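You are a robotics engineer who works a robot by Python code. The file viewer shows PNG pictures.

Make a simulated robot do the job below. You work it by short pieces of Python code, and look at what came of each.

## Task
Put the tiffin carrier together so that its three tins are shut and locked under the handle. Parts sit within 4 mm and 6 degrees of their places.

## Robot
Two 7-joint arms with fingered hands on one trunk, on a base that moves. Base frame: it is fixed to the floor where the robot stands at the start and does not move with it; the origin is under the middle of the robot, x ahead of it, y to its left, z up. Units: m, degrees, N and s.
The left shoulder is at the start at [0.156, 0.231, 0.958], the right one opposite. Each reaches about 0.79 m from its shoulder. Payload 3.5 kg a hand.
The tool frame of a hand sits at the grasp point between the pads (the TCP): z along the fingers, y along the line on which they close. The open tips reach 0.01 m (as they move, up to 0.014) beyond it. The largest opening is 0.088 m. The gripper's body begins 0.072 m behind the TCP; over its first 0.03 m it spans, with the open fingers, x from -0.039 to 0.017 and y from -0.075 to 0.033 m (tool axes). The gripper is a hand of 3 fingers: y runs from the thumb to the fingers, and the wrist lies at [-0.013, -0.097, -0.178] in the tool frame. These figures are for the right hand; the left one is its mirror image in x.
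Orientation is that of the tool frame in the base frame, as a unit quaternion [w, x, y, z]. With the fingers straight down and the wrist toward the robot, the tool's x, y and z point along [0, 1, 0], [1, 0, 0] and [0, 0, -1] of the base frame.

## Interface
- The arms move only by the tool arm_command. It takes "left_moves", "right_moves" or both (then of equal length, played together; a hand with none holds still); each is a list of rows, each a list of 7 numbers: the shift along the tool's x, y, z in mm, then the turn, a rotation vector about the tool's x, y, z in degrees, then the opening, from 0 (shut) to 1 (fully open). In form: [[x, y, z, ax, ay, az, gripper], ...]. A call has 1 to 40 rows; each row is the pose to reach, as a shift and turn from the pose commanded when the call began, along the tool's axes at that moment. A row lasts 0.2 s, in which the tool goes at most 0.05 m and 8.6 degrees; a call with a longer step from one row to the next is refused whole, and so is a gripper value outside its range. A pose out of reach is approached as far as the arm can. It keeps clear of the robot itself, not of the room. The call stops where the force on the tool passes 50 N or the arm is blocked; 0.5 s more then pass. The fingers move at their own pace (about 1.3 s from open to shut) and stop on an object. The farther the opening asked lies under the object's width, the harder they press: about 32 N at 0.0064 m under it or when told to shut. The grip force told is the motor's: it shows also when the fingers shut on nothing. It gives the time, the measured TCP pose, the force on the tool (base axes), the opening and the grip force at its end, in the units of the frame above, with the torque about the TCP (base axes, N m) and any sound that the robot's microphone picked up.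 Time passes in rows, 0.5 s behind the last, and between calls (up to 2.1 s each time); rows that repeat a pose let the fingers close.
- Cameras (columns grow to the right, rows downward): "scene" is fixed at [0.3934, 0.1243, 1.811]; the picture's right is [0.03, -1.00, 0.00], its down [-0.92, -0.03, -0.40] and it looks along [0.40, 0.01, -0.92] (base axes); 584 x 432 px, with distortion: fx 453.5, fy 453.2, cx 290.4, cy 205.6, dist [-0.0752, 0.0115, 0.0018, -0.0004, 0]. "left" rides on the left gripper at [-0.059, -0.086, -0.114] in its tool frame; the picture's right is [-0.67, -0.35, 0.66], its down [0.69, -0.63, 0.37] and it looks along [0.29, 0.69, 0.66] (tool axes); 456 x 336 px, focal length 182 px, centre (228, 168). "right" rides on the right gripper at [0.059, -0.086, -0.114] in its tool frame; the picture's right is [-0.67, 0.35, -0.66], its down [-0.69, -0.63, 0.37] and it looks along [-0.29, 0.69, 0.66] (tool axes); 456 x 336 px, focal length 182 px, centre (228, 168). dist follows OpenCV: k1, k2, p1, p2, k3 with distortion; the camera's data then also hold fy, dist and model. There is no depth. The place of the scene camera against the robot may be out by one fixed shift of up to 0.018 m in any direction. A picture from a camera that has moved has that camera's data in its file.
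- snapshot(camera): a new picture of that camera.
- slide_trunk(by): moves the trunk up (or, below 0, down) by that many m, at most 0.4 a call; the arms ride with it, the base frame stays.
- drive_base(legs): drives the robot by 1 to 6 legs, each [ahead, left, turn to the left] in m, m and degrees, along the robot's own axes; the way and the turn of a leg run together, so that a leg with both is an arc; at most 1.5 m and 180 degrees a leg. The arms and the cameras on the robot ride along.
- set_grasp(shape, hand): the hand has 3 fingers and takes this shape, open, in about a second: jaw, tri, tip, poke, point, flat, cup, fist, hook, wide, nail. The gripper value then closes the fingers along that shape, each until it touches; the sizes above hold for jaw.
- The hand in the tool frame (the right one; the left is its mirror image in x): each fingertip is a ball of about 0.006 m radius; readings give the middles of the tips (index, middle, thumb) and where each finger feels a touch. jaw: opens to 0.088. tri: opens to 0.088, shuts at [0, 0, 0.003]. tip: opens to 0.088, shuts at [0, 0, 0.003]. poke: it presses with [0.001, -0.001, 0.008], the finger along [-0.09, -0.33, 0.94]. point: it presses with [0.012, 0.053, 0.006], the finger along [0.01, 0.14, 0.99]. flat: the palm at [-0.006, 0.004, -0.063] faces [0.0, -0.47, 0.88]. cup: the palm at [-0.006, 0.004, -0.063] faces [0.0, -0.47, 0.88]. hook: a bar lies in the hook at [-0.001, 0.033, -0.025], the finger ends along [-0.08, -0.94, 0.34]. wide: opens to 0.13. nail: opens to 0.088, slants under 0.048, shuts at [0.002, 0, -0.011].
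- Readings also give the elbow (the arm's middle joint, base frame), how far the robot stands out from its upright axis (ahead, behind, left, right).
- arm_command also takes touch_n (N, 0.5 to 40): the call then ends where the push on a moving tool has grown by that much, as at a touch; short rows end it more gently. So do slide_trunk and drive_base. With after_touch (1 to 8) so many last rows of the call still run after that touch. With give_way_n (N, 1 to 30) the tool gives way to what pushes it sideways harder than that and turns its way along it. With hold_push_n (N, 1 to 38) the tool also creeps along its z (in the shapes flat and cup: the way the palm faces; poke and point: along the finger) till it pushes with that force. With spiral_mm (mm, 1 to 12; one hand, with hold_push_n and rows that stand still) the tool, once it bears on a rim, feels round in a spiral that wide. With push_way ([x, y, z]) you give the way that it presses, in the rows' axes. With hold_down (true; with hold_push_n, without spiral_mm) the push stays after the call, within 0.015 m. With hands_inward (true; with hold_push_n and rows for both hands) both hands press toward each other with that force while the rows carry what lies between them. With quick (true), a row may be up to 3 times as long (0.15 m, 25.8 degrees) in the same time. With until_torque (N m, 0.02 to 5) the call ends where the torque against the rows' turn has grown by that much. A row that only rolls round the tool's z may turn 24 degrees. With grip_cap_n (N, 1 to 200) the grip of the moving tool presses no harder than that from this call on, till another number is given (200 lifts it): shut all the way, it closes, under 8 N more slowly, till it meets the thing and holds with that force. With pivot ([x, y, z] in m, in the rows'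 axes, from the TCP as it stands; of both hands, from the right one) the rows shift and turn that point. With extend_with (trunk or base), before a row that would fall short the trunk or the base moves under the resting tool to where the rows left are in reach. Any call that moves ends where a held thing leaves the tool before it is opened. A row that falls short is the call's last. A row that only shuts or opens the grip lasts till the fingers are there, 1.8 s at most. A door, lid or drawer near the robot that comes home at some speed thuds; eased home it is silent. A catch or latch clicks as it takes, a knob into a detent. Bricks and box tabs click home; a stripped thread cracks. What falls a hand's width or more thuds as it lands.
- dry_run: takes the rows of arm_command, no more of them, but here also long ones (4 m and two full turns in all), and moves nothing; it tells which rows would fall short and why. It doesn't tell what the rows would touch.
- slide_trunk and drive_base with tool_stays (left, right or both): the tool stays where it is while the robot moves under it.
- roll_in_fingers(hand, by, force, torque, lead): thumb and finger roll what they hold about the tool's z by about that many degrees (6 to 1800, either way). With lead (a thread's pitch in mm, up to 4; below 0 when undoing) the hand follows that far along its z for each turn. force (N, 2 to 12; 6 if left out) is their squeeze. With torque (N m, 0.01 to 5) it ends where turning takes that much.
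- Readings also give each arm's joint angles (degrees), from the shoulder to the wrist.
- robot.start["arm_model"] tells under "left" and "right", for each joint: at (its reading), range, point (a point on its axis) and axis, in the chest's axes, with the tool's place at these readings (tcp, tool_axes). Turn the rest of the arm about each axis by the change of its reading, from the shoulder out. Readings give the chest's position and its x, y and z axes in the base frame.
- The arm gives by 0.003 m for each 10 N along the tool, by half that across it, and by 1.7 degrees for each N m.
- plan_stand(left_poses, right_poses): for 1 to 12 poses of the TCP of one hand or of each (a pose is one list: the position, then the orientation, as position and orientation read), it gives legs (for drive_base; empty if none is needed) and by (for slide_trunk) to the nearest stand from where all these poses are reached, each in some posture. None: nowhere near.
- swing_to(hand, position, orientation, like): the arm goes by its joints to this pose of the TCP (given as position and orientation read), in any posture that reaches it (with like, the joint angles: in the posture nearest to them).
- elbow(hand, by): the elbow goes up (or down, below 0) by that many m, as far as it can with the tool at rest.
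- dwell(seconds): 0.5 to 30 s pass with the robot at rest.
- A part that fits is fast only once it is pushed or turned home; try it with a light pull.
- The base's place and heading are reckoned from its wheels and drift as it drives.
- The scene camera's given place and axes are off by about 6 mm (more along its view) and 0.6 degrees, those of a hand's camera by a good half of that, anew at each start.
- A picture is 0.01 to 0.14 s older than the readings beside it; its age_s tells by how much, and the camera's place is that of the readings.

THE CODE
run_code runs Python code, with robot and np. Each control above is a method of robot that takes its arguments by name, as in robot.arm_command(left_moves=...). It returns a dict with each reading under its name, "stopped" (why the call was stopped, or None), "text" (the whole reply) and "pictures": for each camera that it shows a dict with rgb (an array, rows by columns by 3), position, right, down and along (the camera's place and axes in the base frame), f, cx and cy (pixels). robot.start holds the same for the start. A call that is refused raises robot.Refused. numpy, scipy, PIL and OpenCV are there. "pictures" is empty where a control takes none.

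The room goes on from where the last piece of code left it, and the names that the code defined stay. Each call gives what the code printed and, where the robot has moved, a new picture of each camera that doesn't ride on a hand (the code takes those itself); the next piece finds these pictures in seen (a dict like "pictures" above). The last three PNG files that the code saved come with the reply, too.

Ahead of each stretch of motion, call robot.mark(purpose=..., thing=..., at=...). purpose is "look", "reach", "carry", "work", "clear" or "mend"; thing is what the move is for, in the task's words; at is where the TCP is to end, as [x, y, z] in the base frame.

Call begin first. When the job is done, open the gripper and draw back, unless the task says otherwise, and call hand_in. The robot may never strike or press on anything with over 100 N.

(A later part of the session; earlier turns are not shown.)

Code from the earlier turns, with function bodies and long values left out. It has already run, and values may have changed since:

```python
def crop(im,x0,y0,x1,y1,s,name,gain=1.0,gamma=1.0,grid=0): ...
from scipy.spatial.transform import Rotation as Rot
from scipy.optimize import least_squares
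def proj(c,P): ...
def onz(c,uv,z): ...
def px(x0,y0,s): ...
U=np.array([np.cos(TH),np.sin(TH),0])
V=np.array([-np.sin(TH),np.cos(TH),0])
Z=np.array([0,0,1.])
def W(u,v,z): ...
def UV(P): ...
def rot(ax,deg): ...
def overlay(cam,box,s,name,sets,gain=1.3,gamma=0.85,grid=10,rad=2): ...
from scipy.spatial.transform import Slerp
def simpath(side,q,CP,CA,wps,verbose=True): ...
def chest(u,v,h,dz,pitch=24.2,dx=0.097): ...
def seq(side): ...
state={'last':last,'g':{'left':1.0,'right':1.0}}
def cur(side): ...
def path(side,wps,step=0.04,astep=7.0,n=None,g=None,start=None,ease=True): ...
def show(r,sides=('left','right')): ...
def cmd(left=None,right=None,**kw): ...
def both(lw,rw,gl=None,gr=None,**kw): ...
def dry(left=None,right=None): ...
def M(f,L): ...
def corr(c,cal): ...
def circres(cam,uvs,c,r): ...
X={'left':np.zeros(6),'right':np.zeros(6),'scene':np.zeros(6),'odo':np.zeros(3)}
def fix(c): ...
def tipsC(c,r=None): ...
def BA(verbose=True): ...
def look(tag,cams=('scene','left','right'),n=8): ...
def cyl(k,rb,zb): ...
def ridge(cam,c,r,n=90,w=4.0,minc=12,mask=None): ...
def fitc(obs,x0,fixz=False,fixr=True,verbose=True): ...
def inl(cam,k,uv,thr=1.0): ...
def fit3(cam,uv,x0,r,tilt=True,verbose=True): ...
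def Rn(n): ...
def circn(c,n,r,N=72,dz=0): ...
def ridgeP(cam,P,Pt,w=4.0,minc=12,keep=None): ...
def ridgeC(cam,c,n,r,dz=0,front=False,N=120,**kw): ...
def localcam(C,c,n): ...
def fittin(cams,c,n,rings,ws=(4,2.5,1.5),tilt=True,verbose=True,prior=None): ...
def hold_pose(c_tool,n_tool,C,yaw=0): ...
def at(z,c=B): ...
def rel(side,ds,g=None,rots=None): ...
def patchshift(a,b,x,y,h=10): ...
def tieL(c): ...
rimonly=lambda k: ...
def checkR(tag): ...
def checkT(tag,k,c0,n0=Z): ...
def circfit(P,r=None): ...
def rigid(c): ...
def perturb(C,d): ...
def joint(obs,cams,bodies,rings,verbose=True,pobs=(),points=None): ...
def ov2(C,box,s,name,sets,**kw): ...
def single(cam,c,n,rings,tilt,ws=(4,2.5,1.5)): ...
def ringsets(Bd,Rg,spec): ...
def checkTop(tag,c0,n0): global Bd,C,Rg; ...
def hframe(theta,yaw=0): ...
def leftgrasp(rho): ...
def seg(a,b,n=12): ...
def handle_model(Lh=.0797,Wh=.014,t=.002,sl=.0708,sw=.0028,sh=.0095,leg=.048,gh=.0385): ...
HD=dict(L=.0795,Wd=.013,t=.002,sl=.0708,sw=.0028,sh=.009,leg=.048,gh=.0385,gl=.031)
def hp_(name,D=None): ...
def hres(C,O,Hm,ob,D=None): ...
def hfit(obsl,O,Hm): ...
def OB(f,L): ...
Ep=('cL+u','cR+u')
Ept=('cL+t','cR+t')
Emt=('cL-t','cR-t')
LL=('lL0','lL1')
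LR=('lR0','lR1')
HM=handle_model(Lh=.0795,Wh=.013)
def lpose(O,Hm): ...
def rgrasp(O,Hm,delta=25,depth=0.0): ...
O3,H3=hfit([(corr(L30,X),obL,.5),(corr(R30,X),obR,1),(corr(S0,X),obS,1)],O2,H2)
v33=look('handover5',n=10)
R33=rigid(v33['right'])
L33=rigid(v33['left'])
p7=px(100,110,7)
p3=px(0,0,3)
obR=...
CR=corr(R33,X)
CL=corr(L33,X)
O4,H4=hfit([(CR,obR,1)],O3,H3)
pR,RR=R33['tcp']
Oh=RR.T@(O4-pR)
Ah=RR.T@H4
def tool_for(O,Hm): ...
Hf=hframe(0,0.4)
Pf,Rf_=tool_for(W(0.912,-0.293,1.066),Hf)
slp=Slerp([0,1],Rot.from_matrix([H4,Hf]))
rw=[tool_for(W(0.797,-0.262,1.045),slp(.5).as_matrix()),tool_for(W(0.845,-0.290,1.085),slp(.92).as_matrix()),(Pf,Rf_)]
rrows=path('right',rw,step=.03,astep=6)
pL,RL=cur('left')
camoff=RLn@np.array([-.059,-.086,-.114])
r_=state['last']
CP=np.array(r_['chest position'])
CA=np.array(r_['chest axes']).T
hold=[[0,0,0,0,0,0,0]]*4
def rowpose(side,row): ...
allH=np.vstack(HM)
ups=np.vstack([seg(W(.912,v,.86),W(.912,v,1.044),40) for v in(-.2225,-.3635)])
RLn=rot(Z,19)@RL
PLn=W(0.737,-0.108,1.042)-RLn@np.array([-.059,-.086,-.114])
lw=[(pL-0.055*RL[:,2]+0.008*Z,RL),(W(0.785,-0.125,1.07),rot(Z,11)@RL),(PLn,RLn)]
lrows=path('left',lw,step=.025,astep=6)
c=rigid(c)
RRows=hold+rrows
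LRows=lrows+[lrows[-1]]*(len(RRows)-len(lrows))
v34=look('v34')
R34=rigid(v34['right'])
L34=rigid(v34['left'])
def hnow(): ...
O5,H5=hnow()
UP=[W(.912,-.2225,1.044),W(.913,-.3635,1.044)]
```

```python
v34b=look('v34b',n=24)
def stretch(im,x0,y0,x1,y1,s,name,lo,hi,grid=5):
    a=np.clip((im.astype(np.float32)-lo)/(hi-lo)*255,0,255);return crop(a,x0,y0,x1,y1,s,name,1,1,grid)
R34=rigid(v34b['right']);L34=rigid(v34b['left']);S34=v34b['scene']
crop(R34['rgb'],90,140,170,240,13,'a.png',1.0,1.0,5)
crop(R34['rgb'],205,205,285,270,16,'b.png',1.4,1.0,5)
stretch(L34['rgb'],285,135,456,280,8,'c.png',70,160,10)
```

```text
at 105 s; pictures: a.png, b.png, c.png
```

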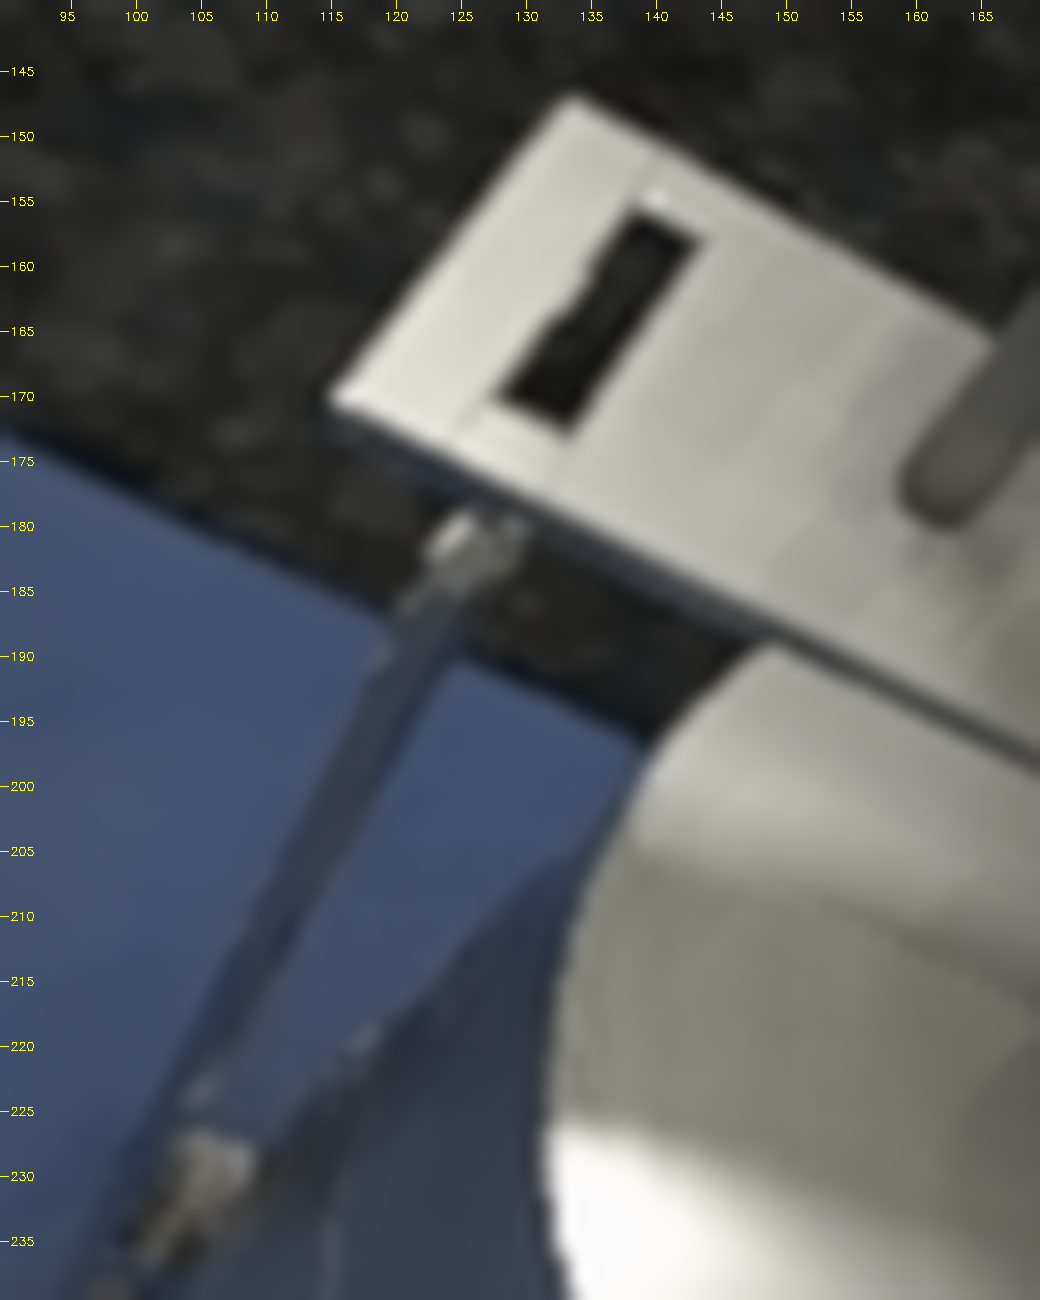

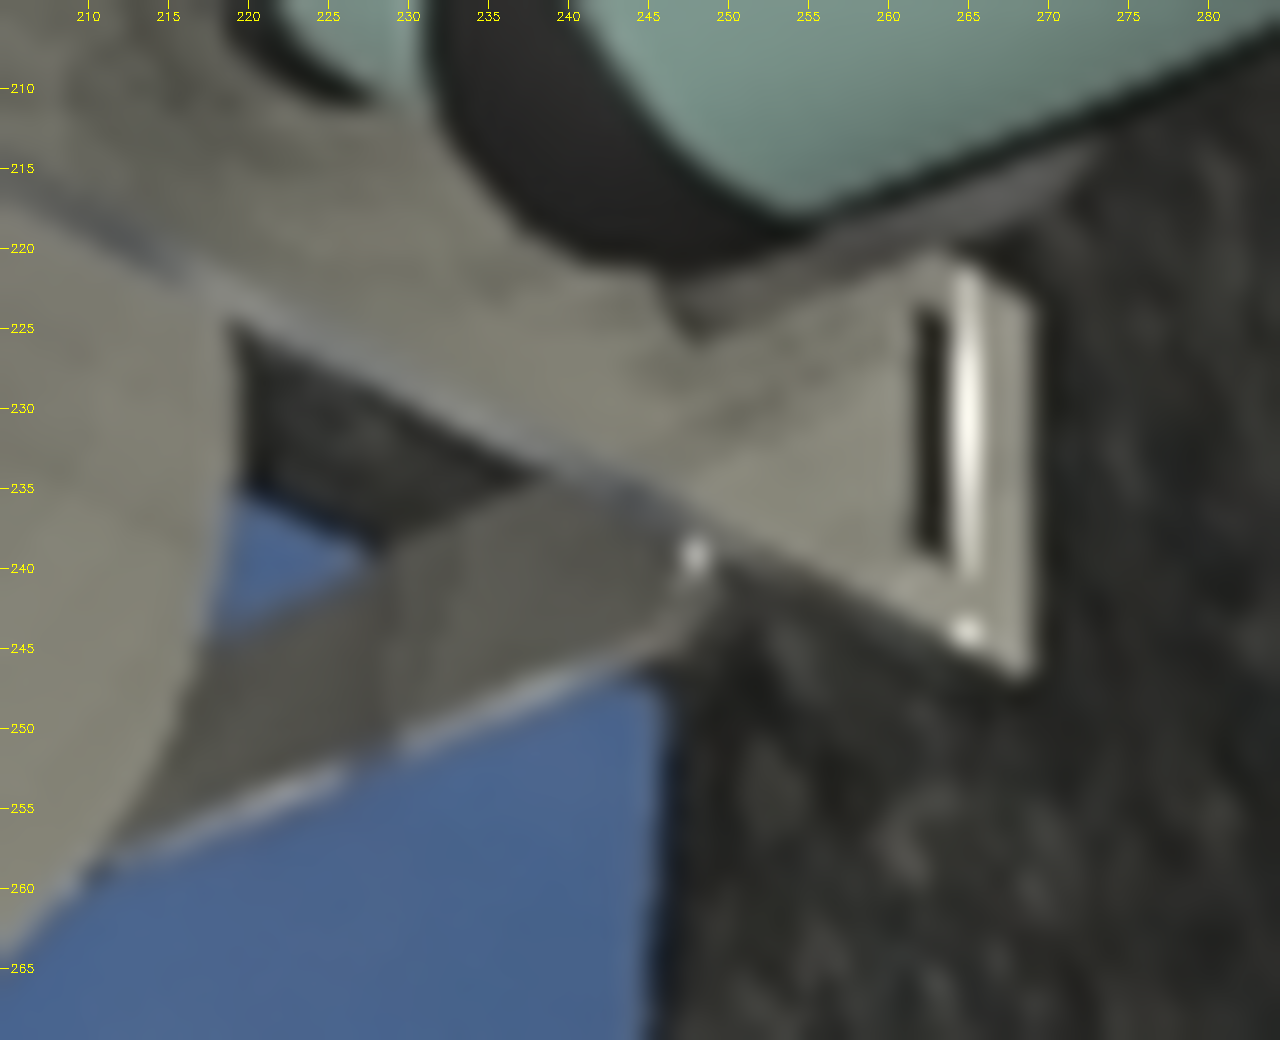

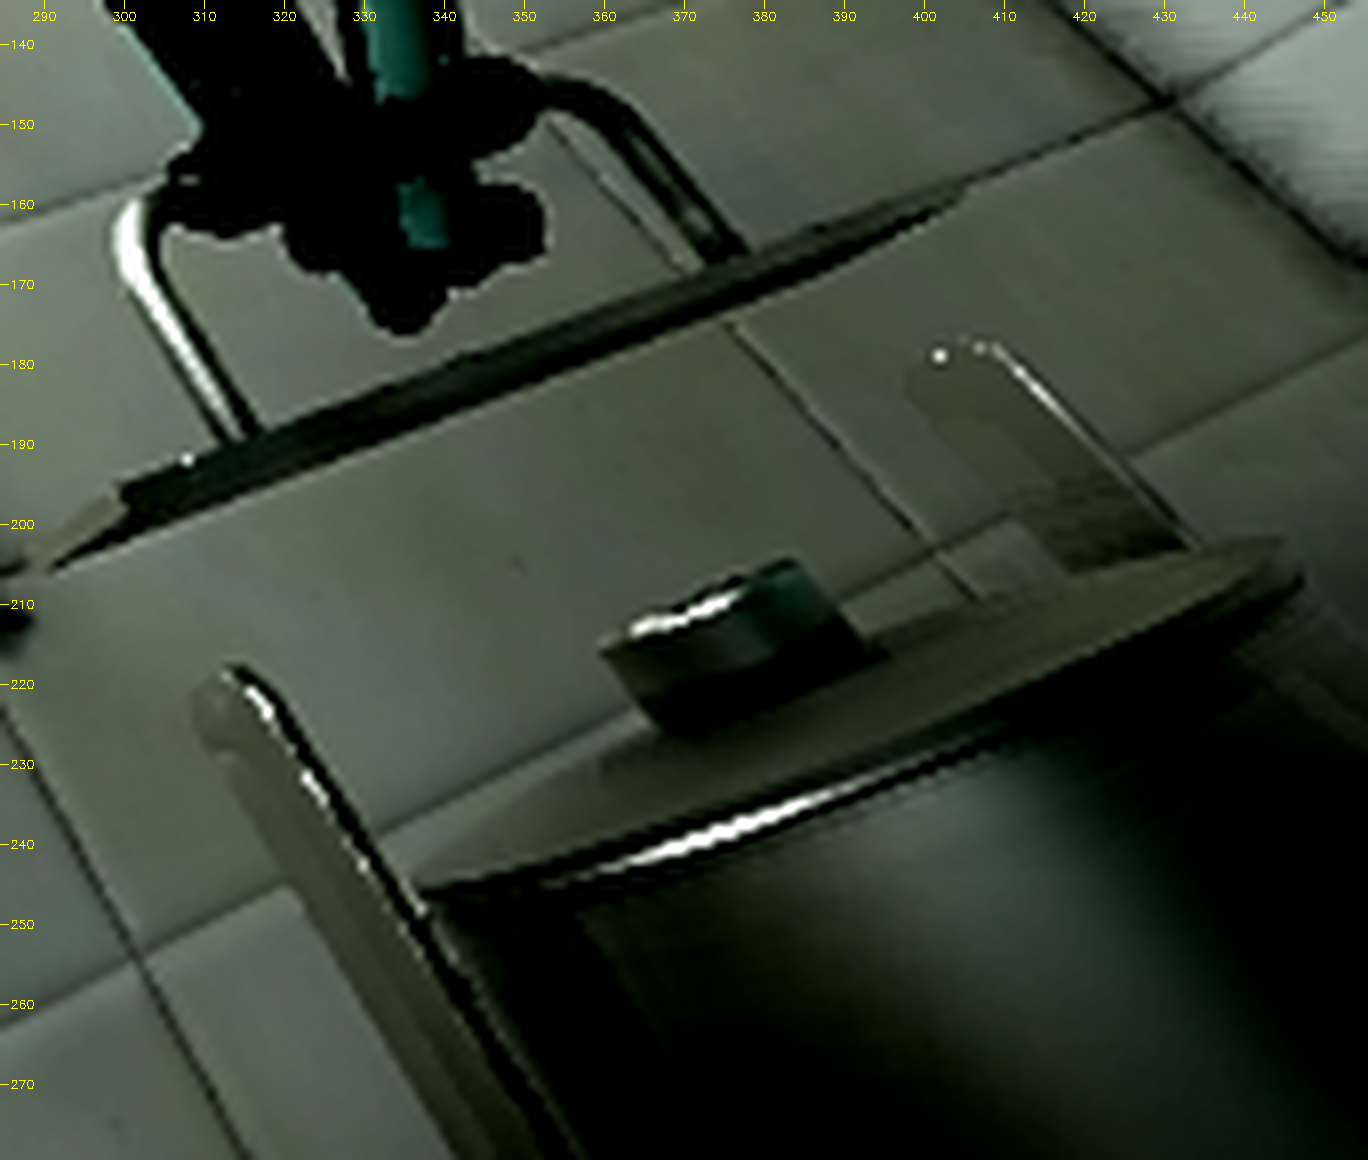

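```python
pa=px(90,140,13);pb=px(205,205,16);pc=px(285,135,8);ps_=px(150,60,10)
# features: handle names as before; uprights: ('U',side,du sign,dv sign(outer=+1)) vertical edge ; ('T',side) apex
def carrier(P):
    c=W(P['cu'],P['cv'],0);a=rot(Z,P['psi'])@V;f=rot(Z,P['psi'])@U
    return c,a,f
def upt(P,s,du,dv,z):
    c,a,f=carrier(P);k={'L':1,'R':-1}[s]
    return c+a*k*(P['S']+dv*P['bt'])+f*du*P['bw']+Z*z
def lineres(C,A,B,uv):
    a,b=proj(C,[A,B]);t=(b-a)/np.linalg.norm(b-a);return (uv-a)@[-t[1],t[0]]
def allres(C,O,Hm,P,ob):
    out=[]
    for f,uv in ob:
        if f[0]=='U' and not isinstance(f,str): out.append(lineres(C,upt(P,f[1],f[2],f[3],.97),upt(P,f[1],f[2],f[3],1.04),uv))
        elif f[0]=='T' and not isinstance(f,str): out+=list((proj(C,upt(P,f[1],0,0,P['zt']))[0]-uv)*.5)
        elif f[0]=='K' and not isinstance(f,str): # circle: lid or knob
            r_,z_={'lid':(P['rl'],P['zl']),'knob':(P['rk'],P['zk'])}[f[1]]
            th=np.linspace(0,2*np.pi,361);pts=W(P['lu'],P['lv'],z_)+r_*(np.outer(np.cos(th),U)+np.outer(np.sin(th),V))
            q=proj(C,pts);i=np.linalg.norm(q[:-1]-uv,axis=1).argmin();t=q[i+1]-q[i];t/=np.linalg.norm(t);out.append((uv-q[i])@[-t[1],t[0]])
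        else: out+=list(hres(C,O,Hm,[(f,uv)],P))
    return np.array(out)
Epu=('cL+u','cR+u');Emu=('cL-u','cR-u')
hR=[('cL-t',pa(572,95)),('cL+t',pa(330,398)),('sLo-u',pa(634,206)),('sLi-u',pa(708,238)),('sLo+t',pa(492,398)),('sLi+t',pa(570,435)),
 (Ept,pa(775,622)),(Ept,pa(1040,750)),(Epu,pa(775,642)),(Epu,pa(1040,778)),(Emt,pa(800,226)),(Emt,pa(990,335)),('lL0',pa(945,487)),
 ('cR+t',pb(1032,680)),('cR-t',pb(1035,302)),(('sRi+t','sRi-t'),pb(915,430)),(('sRo+u','sRo-u'),pb(950,430)),(('sRo+t','sRo-t'),pb(986,430)),(Epu,pb(240,318)),(Epu,pb(530,475))]
uR=[(('U','L',-1,1),pa(*p)) for p in[(388,625),(250,910),(140,1120)]]+[(('U','L',1,-1),pa(*p)) for p in[(455,660),(335,880),(215,1085)]]+\
 [(('U','R',1,-1),pb(*p)) for p in[(230,628),(380,560),(530,485)]]+[(('U','R',-1,1),pb(*p)) for p in[(130,858),(400,760),(630,668)]]
kR=[(('K','lid'),pa(*p)) for p in[(745,660),(650,760),(565,950),(545,1150),(568,1290)]]+[(('K','lid'),pb(*p)) for p in[(240,400),(205,630),(130,830),(20,950)]]+[(('K','lid'),p7(*p)) for p in[(560,1154),(400,1100),(300,1005),(700,1105)]]
hL=[('cL+t',pc(117,484)),('cL+u',pc(127,505)),('cL-u',pc(46,573)),('cR+t',pc(962,181)),('cR+u',pc(975,198)),(Ept,pc(440,368)),(Ept,pc(700,273)),(Emu,pc(300,482)),(Emu,pc(700,320)),(LL,pc(235,437)),(LL,pc(150,300)),(LR,pc(722,255)),(LR,pc(630,145))]
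uL=[(('U','L',1,1),pc(*p)) for p in[(300,900),(450,1158)]]+[(('U','L',-1,-1),pc(*p)) for p in[(330,765),(420,890),(580,1155)]]+[(('T','L'),pc(218,674))]+\
 [(('U','R',-1,1),pc(*p)) for p in[(1040,385),(1195,543)]]+[(('U','R',1,-1),pc(*p)) for p in[(1020,520),(1075,572)]]+[(('T','R'),pc(945,348))]
kL=[(('K','lid'),pc(*p)) for p in[(600,850),(800,782),(1000,697),(1200,590)]]
hS=[('cL-t',ps_(190,655)),('cL+t',ps_(266,755)),('sLm0m',ps_(270,680))]
uS=[(('U','L',0,0),ps_(*p)) for p in[(305,765),(380,920)]]+[(('U','R',0,0),ps_(*p)) for p in[(945,630),(955,770)]]
kS=[(('K','lid'),ps_(*p)) for p in[(378,715),(450,825),(600,876),(760,840),(860,720),(875,640)]]
P0=dict(HD);P0.update(t=.0015,cu=.912,cv=-.293,psi=0.4,S=.0705,bt=.0015,bw=.007,zt=1.046,lu=.9118,lv=-.2918,rl=.052,zl=1.013,rk=.0127,zk=1.032)
SG=dict(L=.0007,Wd=.001,t=.0003,sl=.001,sw=.0006,sh=.001,leg=.002,cu=.004,cv=.004,psi=3,S=.001,bt=.0003,bw=.001,zt=.004,lu=.003,lv=.003,rl=.0007,zl=.002)
def pert(C,x):
    d=dict(C);d['position']=np.array(C['position'])+x[:3];Rr=Rot.from_rotvec(x[3:]).as_matrix()
    for k in('right','down','along'):d[k]=Rr@np.array(C[k])
    return d
def bigfit(camobs,O,Hm,P0,SG,verbose=True):
    ks=list(SG);nc=len(camobs)
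    def unpack(x):
        P=dict(P0)
        for k,v in zip(ks,x[6:6+len(ks)]):P[k]=P0[k]+v*SG[k]
        cs=[pert(C,x[6+len(ks)+6*i:12+len(ks)+6*i]*np.array([sp]*3+[np.radians(sa)]*3)) for i,(C,ob,sg,sp,sa) in enumerate(camobs)]
        return O+x[:3]*.001,Rot.from_rotvec(np.radians(x[3:6])).as_matrix()@Hm,P,cs
    def f(x):
        o,h,P,cs=unpack(x)
        return np.concatenate([allres(c,o,h,P,co[1])/co[2] for c,co in zip(cs,camobs)]+[x[6:],[(P['S']-P['sl'])/.0004]])
    s=least_squares(f,np.zeros(6+len(ks)+6*nc)+1e-3,loss='soft_l1',f_scale=1.5)
    o,h,P,cs=unpack(s.x)
    def offs(x):
        o,h,P,cs=unpack(x);return np.concatenate([UV_(o+h@hp_('s'+k+'m0u',P)-upt(P,k,0,0,P['zt']))*1000 for k in'LR'])
    Cv=np.linalg.inv(s.jac.T@s.jac);o0=offs(s.x);J=np.array([(offs(s.x+1e-3*e)-o0)/1e-3 for e in np.eye(len(s.x))]).T
    if verbose:
        print('O',UV(o),'a',UV(h[:,0]),'h',UV(h[:,2]));print({k:round(float(P[k]),4) for k in ks})
        for c,co in zip(cs,camobs):print(np.round(allres(c,o,h,P,co[1]),1))
        print('cams',np.round(s.x[6+len(ks):],1))
    print('slot - tip mm  L',np.round(o0[:3],1),'R',np.round(o0[3:],1),'sd',np.round(np.sqrt(np.diag(J@Cv@J.T)),1))
    return o,h,P,cs
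def UV_(p):return np.array([p@U,p@V,p[2]])
CR,CL,CS=corr(R34,X),corr(L34,X),corr(S34,X)
O6,H6,P6,cs6=bigfit([(CR,hR+uR+kR,.4,.002,.5),(CL,hL+uL+kL,.5,.003,.6),(CS,hS+uS+kS,.35,.003,.1)],O5,H5,P0,SG)
def models(O,Hm,P):
    pl,sl,ba=handle_model(P['L'],P['Wd'],P['t'],P['sl'],P['sw'],P['sh'],P['leg'],.041)
    up=np.vstack([seg(upt(P,s,du,dv,.97),upt(P,s,du,dv,P['zt']-.006),16) for s in'LR' for du in(1,-1) for dv in(1,-1)]+[[upt(P,s,0,0,P['zt'])] for s in'LR'])
    th=np.linspace(0,2*np.pi,40);ci=np.vstack([W(P['lu'],P['lv'],z_)+r_*(np.outer(np.cos(th),U)+np.outer(np.sin(th),V)) for r_,z_ in((P['rl'],P['zl']),(P['rk'],P['zk']))])
    return [O+p@Hm.T for p in(pl,sl,ba)]+[up,ci]
overlay(cs6[0],(90,130,290,290),7,'a.png',models(O6,H6,P6),1.2,.8)
overlay(cs6[1],(280,130,456,280),8,'b.png',models(O6,H6,P6),1.3,1.2)
```

```text
O [ 0.9105 -0.2943  1.0679] a [-0.0106  0.9998  0.0196] h [-0.0184 -0.0198  0.9996]
{'L': 0.0796, 'Wd': 0.0137, 't': 0.0012, 'sl': 0.0707, 'sw': 0.0025, 'sh': 0.0094, 'leg': 0.0485, 'cu': 0.912, 'cv': -0.2938, 'psi': 0.3987, 'S': 0.0706, 'bt': 0.0017, 'bw': 0.0074, 'zt': 1.0469, 'lu': 0.9119, 'lv': -0.2926, 'rl': 0.0514, 'zl': 1.0138}
[ 0.5 -0.4  0.2 -0.2 -0.2  0.2 -0.3  0.9 -0.4  0.1 -0.   0.5  0.3 -0.1 -0.   0.2  0.7  0.7 -0.8  0.9  0.6  0.7 -0.2  0.1 -0.2  0.4  1.   0.3  1.  -0.2  0.3
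  0.1 -0.1  0.1 -0.3 -0.1  0.  -0.2 -0.3  0.3  0.3 -0.1  0.1  0.   0.3  0.5 -0.4 -0.5  0.7  0.5  0.7 -1.  -1.4 -0.5]
[-0.2  0.4 -0.1 -0.  -1.2  0.4 -0.3  0.  -0.4 -0.5 -0.2 -0.3  0.6 -0.7 -0.8 -0.4 -0.4 -0.1 -0.4 -1.1 -0.   1.  -0.  -0.   0.1 -0.4 -0.5  0.2  0.8 -0.5  0.4
  0.2  0.4 -0.  -1.2]
[ 0.5 -0.2  0.  -0.2  0.2  0.3  0.1  1.   0.2 -1.2 -0.  -0.2 -0.   0.6 -0.   0. ]
cams [-0.3  0.4 -0.1 -0.2  0.4 -0.1 -0.3 -0.2 -1.1 -0.  -0.3  0.3  0.5 -0.1  0.3 -0.  -0.2 -0.1]
slot - tip mm  L [-1.7 -0.3 21.2] R [-1.2 -0.6 18.4] sd [0.9 0.3 0.9 0.7 0.8 1. ]
at 105 s; pictures: a.png, b.png
```

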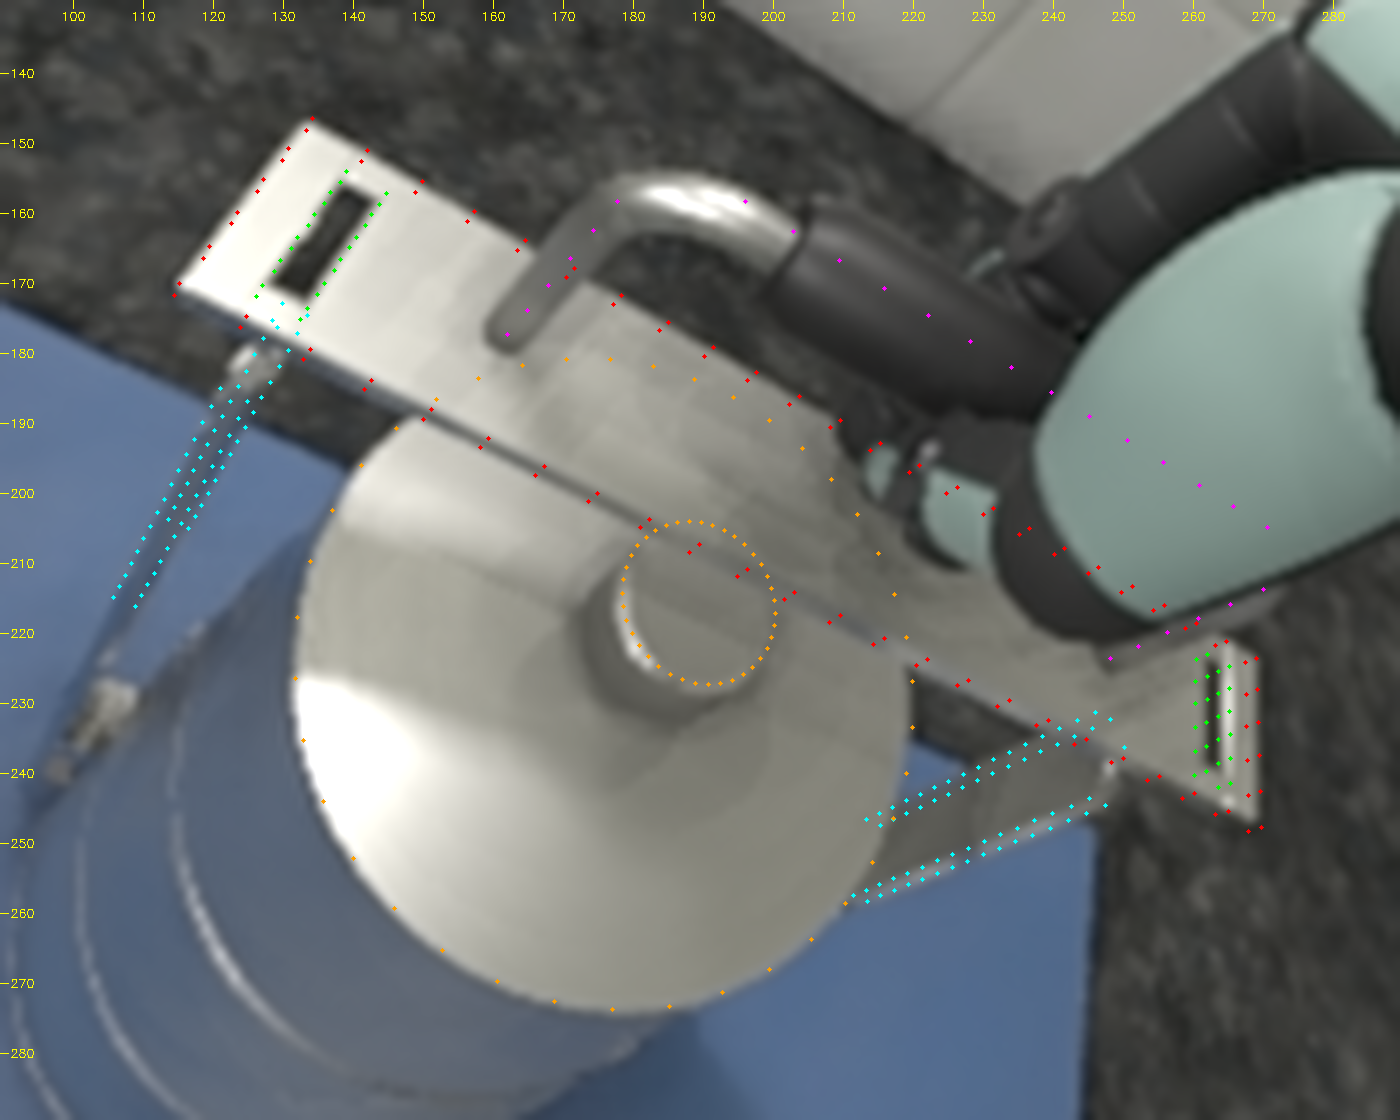

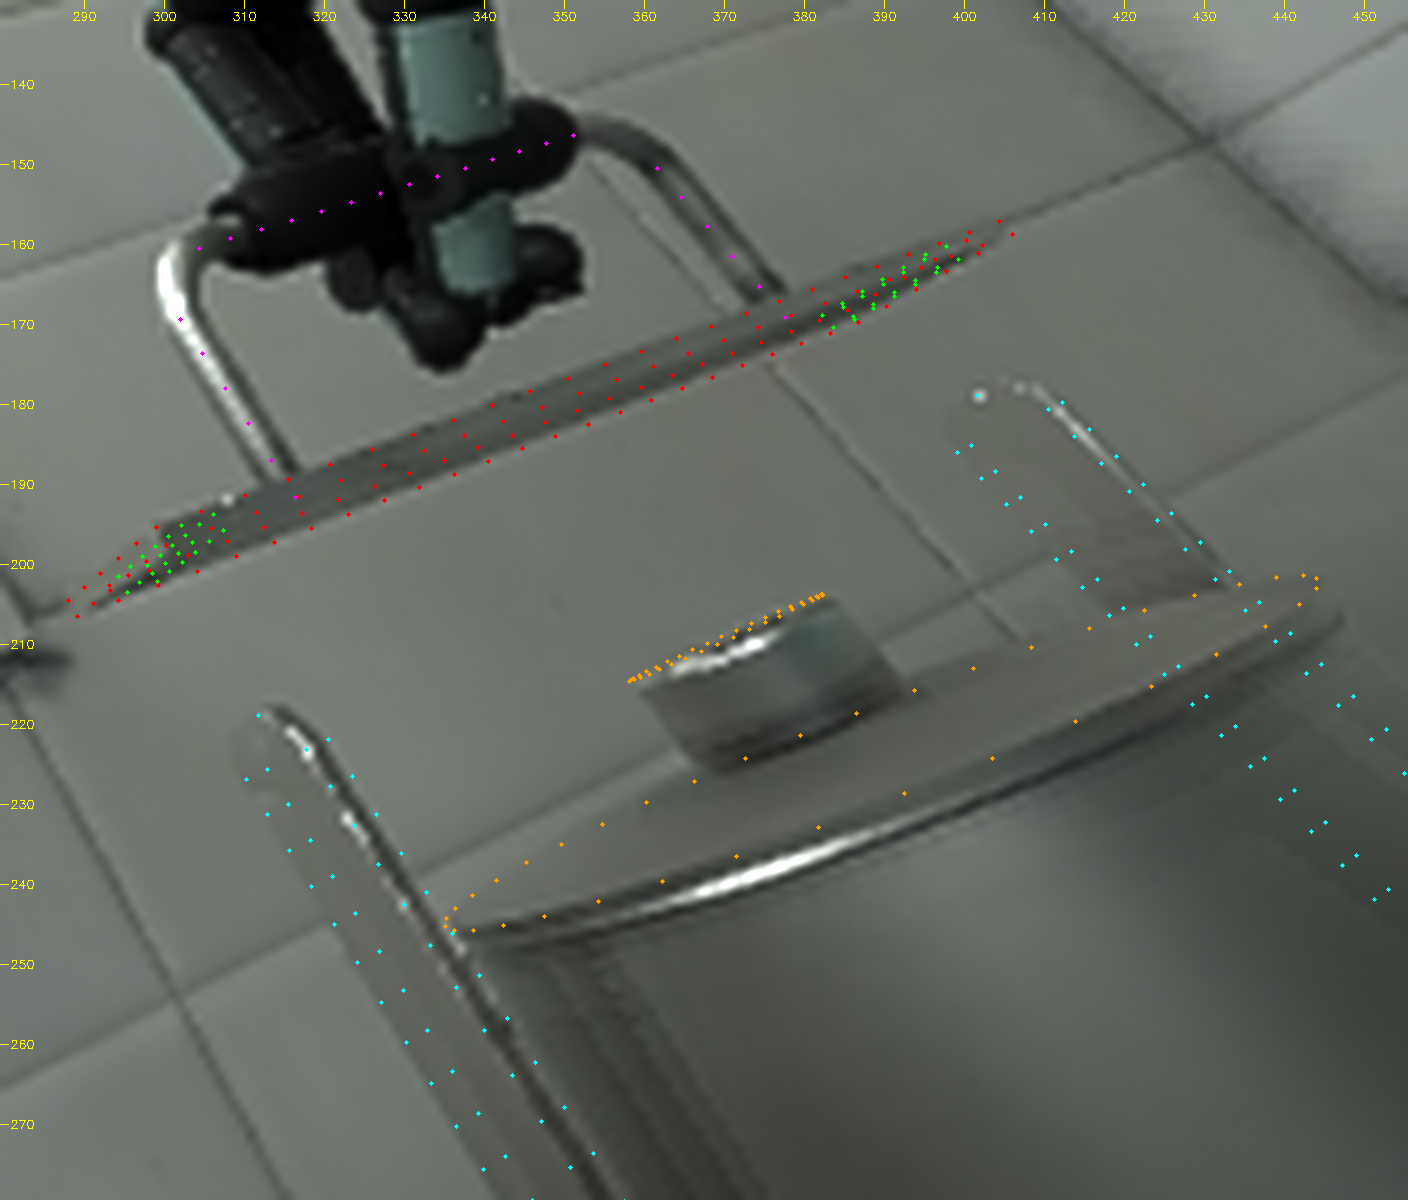

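```python
p,R=cur('right')
robot.mark(purpose='carry',thing='handle',at=[float(x) for x in p+W(.0019,.0008,-.0165)])
fr=[.25,.6,.85,1]
cmd(right=rel('right',[(1.9*f,.8*f,-16.5*f) for f in fr],rots=[(-1.1*f,1.0*f,-.2*f) for f in fr]))
v35=look('v35',n=16);R35=rigid(v35['right']);L35=rigid(v35['left']);S35=v35['scene']
crop(R35['rgb'],90,140,170,240,13,'a.png',1.0,1.0,5)
crop(R35['rgb'],205,205,285,270,16,'b.png',1.4,1.0,5)
stretch(L35['rgb'],285,135,456,280,8,'c.png',50,170,10)
```

```text
t 106.4 stopped: None
right uvz [ 0.9118 -0.2933  1.0736] y [ 0.9763 -0.1923  0.0997] z [ 0.1195  0.0941 -0.9884] F [-0.9 -0.5 -1.1] T [ 0.02 -0.03  0.01] gap 0.0 grip 32.0
    q [111.4, 56.0, -77.4, 100.8, -141.7, 95.3, -122.8] elbow [ 0.66 -0.56  1.23] tips [[0.0052, 0.0004, 0.0028], [-0.0091, -0.005, -0.0006], [0.0003, -0.0012, -0.0009]]
  >> right_touch: [[0.0059, 0.0071, -0.0179], -, [0.0017, -0.0068, -0.0178]]
  >> right joints allow a turn about the tool's z of: [110.0, -50.0]
at 106 s; pictures: scene, a.png, b.png, c.png
```

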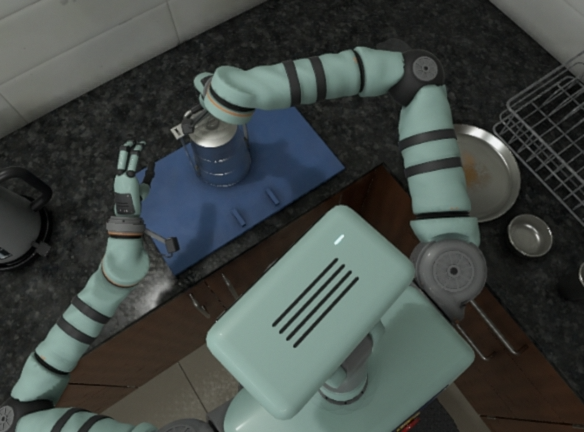

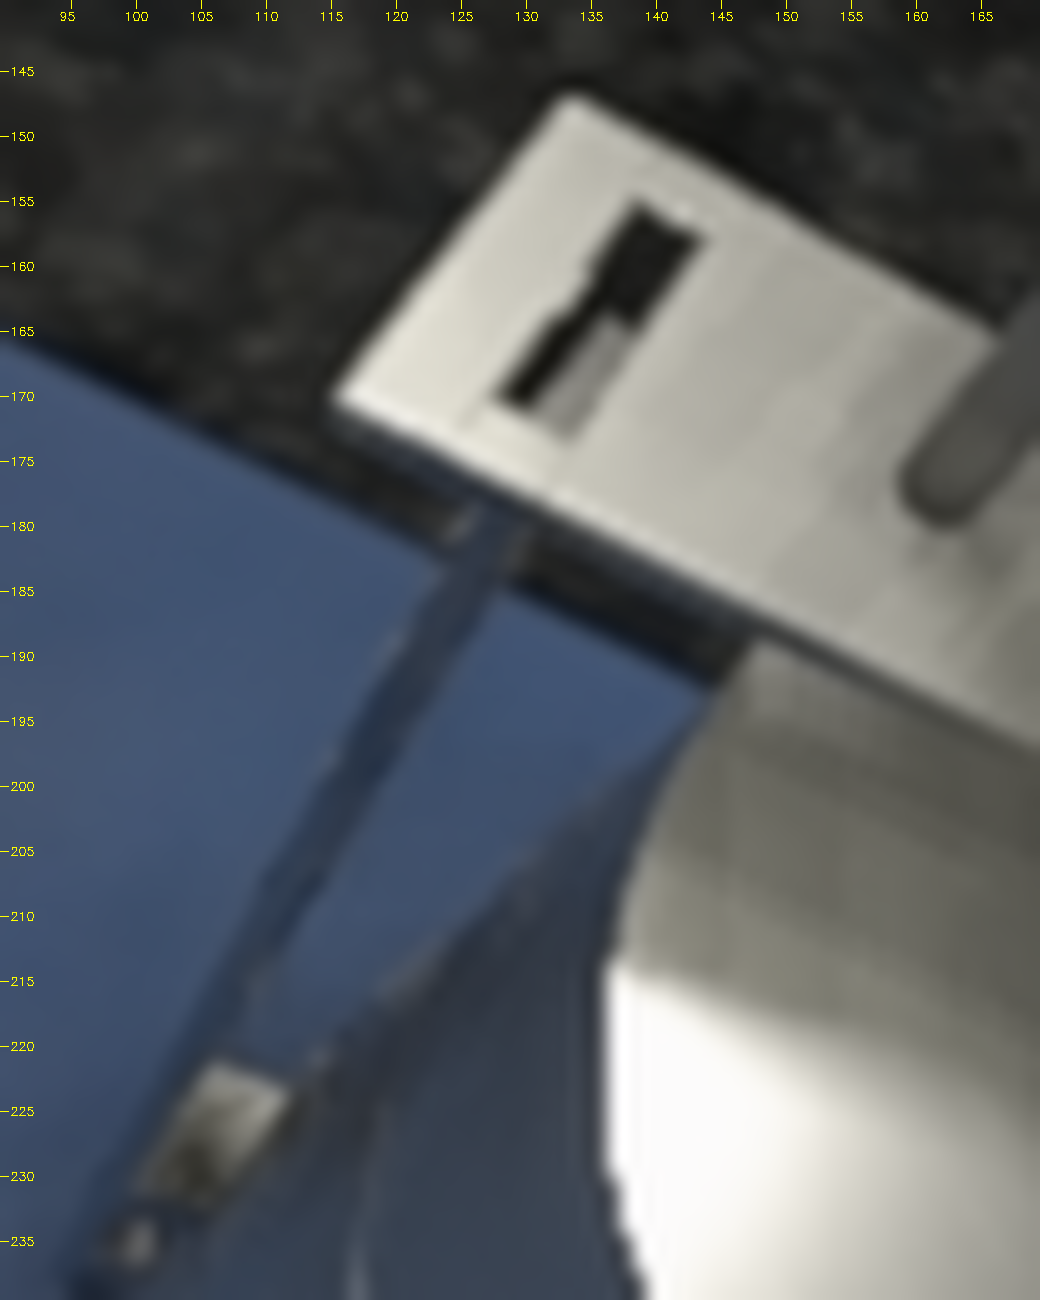

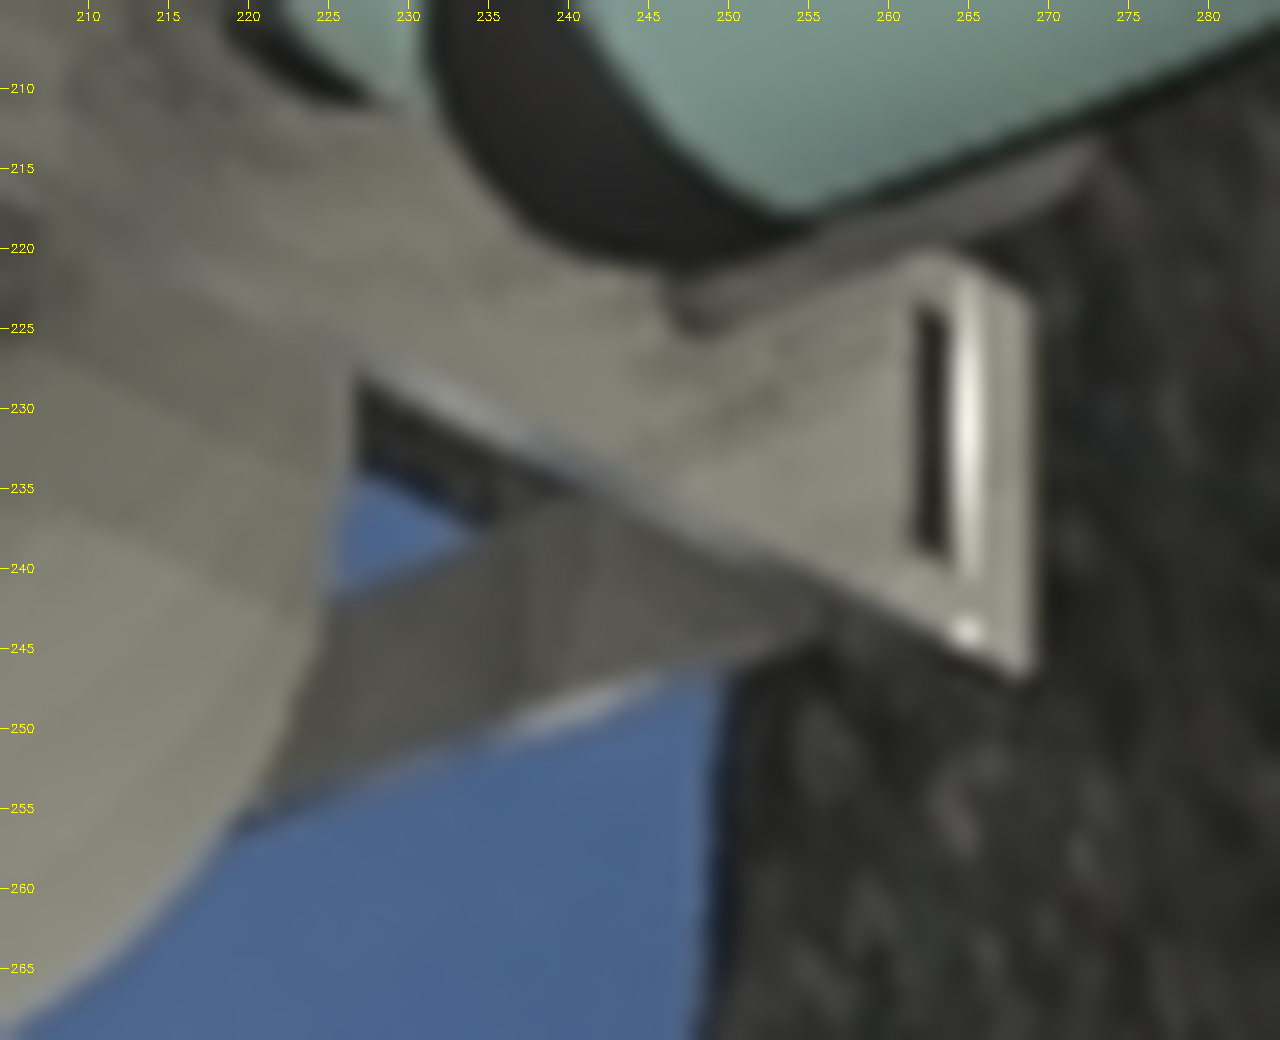

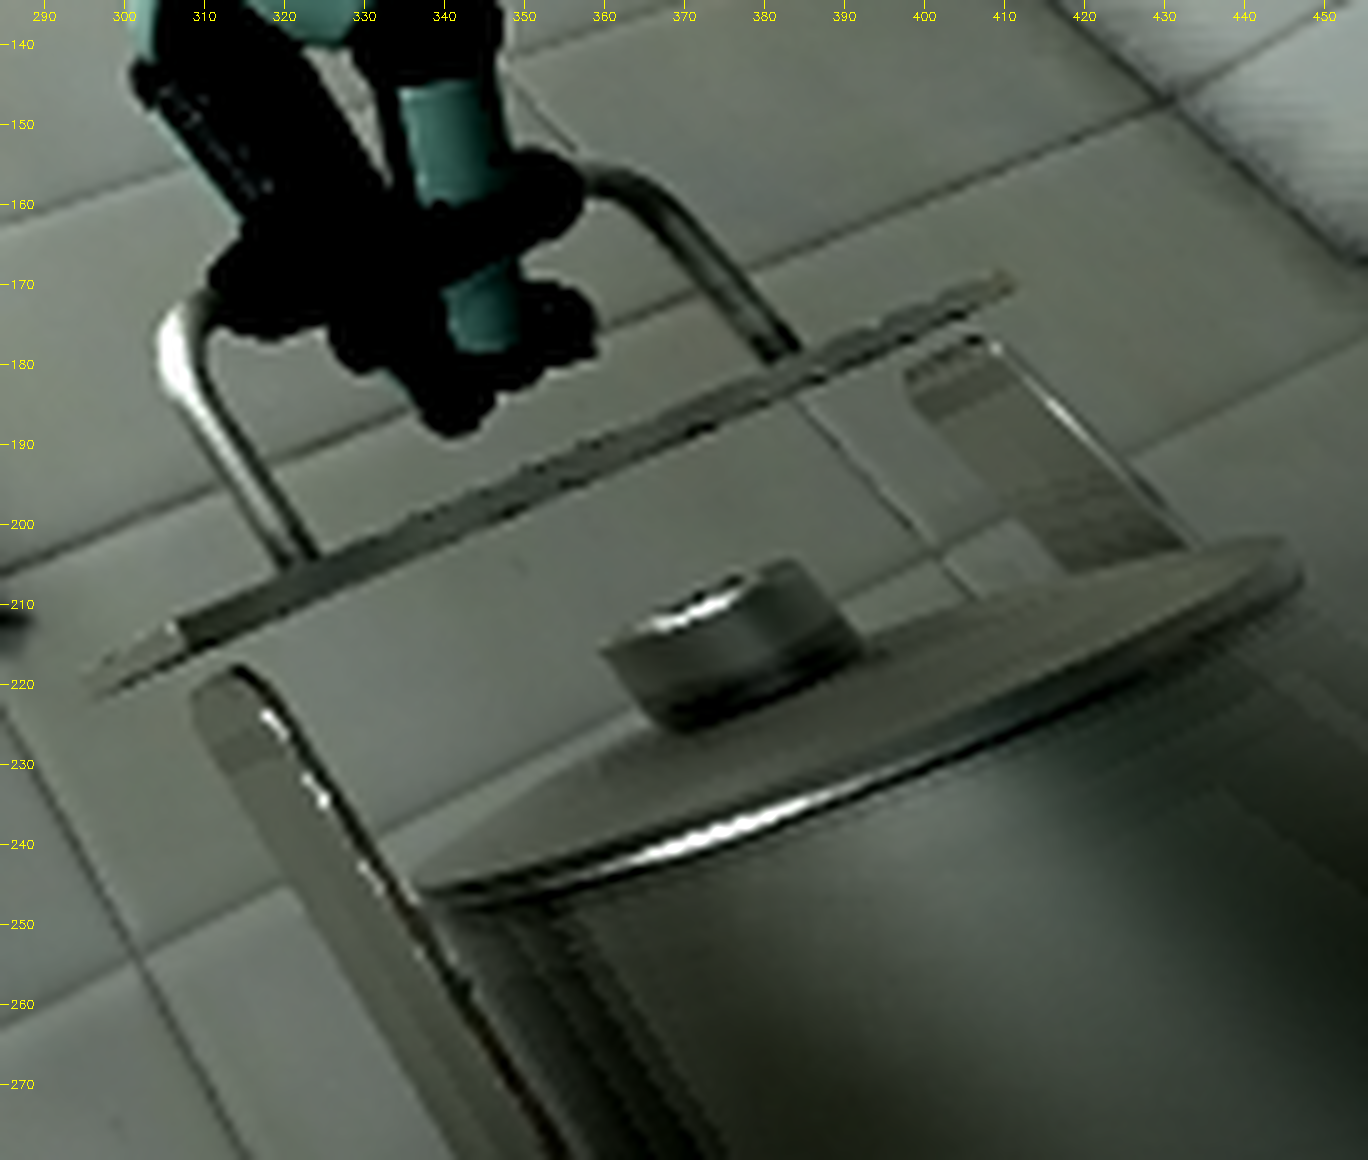

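```python
uR2=[(('U','L',-1,1),pa(*p)) for p in[(420,600),(325,762),(210,985)]]+[(('U','L',1,-1),pa(*p)) for p in[(505,590),(370,810),(275,955)]]+\
 [(('U','R',1,-1),pb(*p)) for p in[(340,595),(470,545),(570,505)]]+[(('U','R',-1,1),pb(*p)) for p in[(260,828),(500,745),(720,678)]]
kR2=[(('K','lid'),pa(*p)) for p in[(720,695),(650,820),(607,970),(607,1150),(640,1290)]]+[(('K','lid'),pb(*p)) for p in[(357,420),(330,600),(265,790),(150,930),(30,1025)]]
hL2=[('cL+t',pc(172,619)),('cL+u',pc(183,641)),('cL-u',pc(88,700)),('cR+t',pc(1003,270)),('cR+u',pc(1017,288)),(Ept,pc(400,523)),(Ept,pc(700,397)),(Emu,pc(300,607)),(Emu,pc(700,432)),(LL,pc(298,560)),(LL,pc(215,430)),(LR,pc(778,350)),(LR,pc(685,243))]
uL2=[o for o in uL if o[0][0]!='T']+[(('T','L'),pc(218,675)),(('T','R'),pc(945,348))]
CR,CL=corr(R35,X),corr(L35,X)
P1=dict(P6)
O7,H7,P7,cs7=bigfit([(CR,hR+uR2+kR2,.4,.002,.5),(CL,hL2+uL2+kL,.5,.003,.6)],O6+W(.002,.001,-.016),H6,P0,SG)
overlay(cs7[0],(105,140,165,200),18,'a.png',models(O7,H7,P7),1.0,.8,5)
overlay(cs7[1],(280,150,456,260),8,'b.png',models(O7,H7,P7),1.3,1.2)
# tip edges seen through the slot, on the plane of the tips
for q in[(608,312),(640,328),(528,408),(565,345)]:
    P_=onz(cs7[0],pa(*q),P7['zt']-.0005);print(q,UV(P_))
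for nme in['sLo0u','sLi0u','sLm+u','sLm-u']:print(nme,UV(O7+H7@hp_(nme,P7)))
for q in[(634,206),(708,238),(492,398),(570,435),(570,300)]:
    print(q,UV(onz(cs7[0],pa(*q),(O7+H7@hp_('sLm0m',P7))[2])))
```

```text
O [ 0.9134 -0.2934  1.0526] a [-0.0154  0.9999  0.0071] h [-0.0204 -0.0075  0.9998]
{'L': 0.0796, 'Wd': 0.0134, 't': 0.0013, 'sl': 0.0709, 'sw': 0.0025, 'sh': 0.0093, 'leg': 0.0484, 'cu': 0.9122, 'cv': -0.2945, 'psi': 0.4302, 'S': 0.0709, 'bt': 0.0016, 'bw': 0.0075, 'zt': 1.047, 'lu': 0.911, 'lv': -0.293, 'rl': 0.0512, 'zl': 1.014}
[ 0.4 -0.4  0.4 -0.1 -0.4  0.2 -0.4  0.9 -0.5  0.2 -0.   0.6  0.3 -0.  -0.   0.2  0.6  0.6 -0.6  1.1  0.3  0.4 -0.   0.2 -0.2  0.4  0.9  0.3  1.   0.1 -0.2
  0.4  0.1  0.  -0.4 -0.2 -0.1 -0.   0.  -0.1  0.2 -0.1 -0.1  0.1  0.  -0.1 -0.2 -0.3  0.4 -0.  -0.1]
[-0.   0.2  0.1  0.  -0.3 -0.3  0.1 -0.   0.1 -0.5 -0.2 -0.1  0.2 -0.  -0.1  0.1  0.2  0.2 -0.3 -1.1  0.1  1.1 -0.1 -0.3 -0.5  0.3  0.8 -0.   0.2 -0.7  0.4
  0.1  0.4  0.1 -1. ]
cams [-0.1  0.5 -0.1 -0.7  0.2  0.2 -0.1 -0.1 -0.9  0.4 -0.2 -0. ]
slot - tip mm  L [0.6 1.2 4.8] R [1.8 1.2 3.8] sd [0.8 0.3 0.9 0.7 0.8 1. ]
(608, 312) [ 0.9178 -0.2221  1.0465]
(640, 328) [ 0.9179 -0.2242  1.0465]
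(528, 408) [ 0.9088 -0.2217  1.0465]
(565, 345) [ 0.914  -0.2212  1.0465]
sLo0u [ 0.9123 -0.22    1.0518]
sLi0u [ 0.9124 -0.2249  1.0517]
sLm+u [ 0.9031 -0.2226  1.0516]
sLm-u [ 0.9216 -0.2223  1.0519]
(634, 206) [ 0.9211 -0.2201  1.0531]
(708, 238) [ 0.9218 -0.2247  1.0531]
(492, 398) [ 0.904  -0.2202  1.0531]
(570, 435) [ 0.9043 -0.2248  1.0531]
(570, 300) [ 0.9126 -0.2204  1.0531]
at 106 s; pictures: a.png, b.png
```

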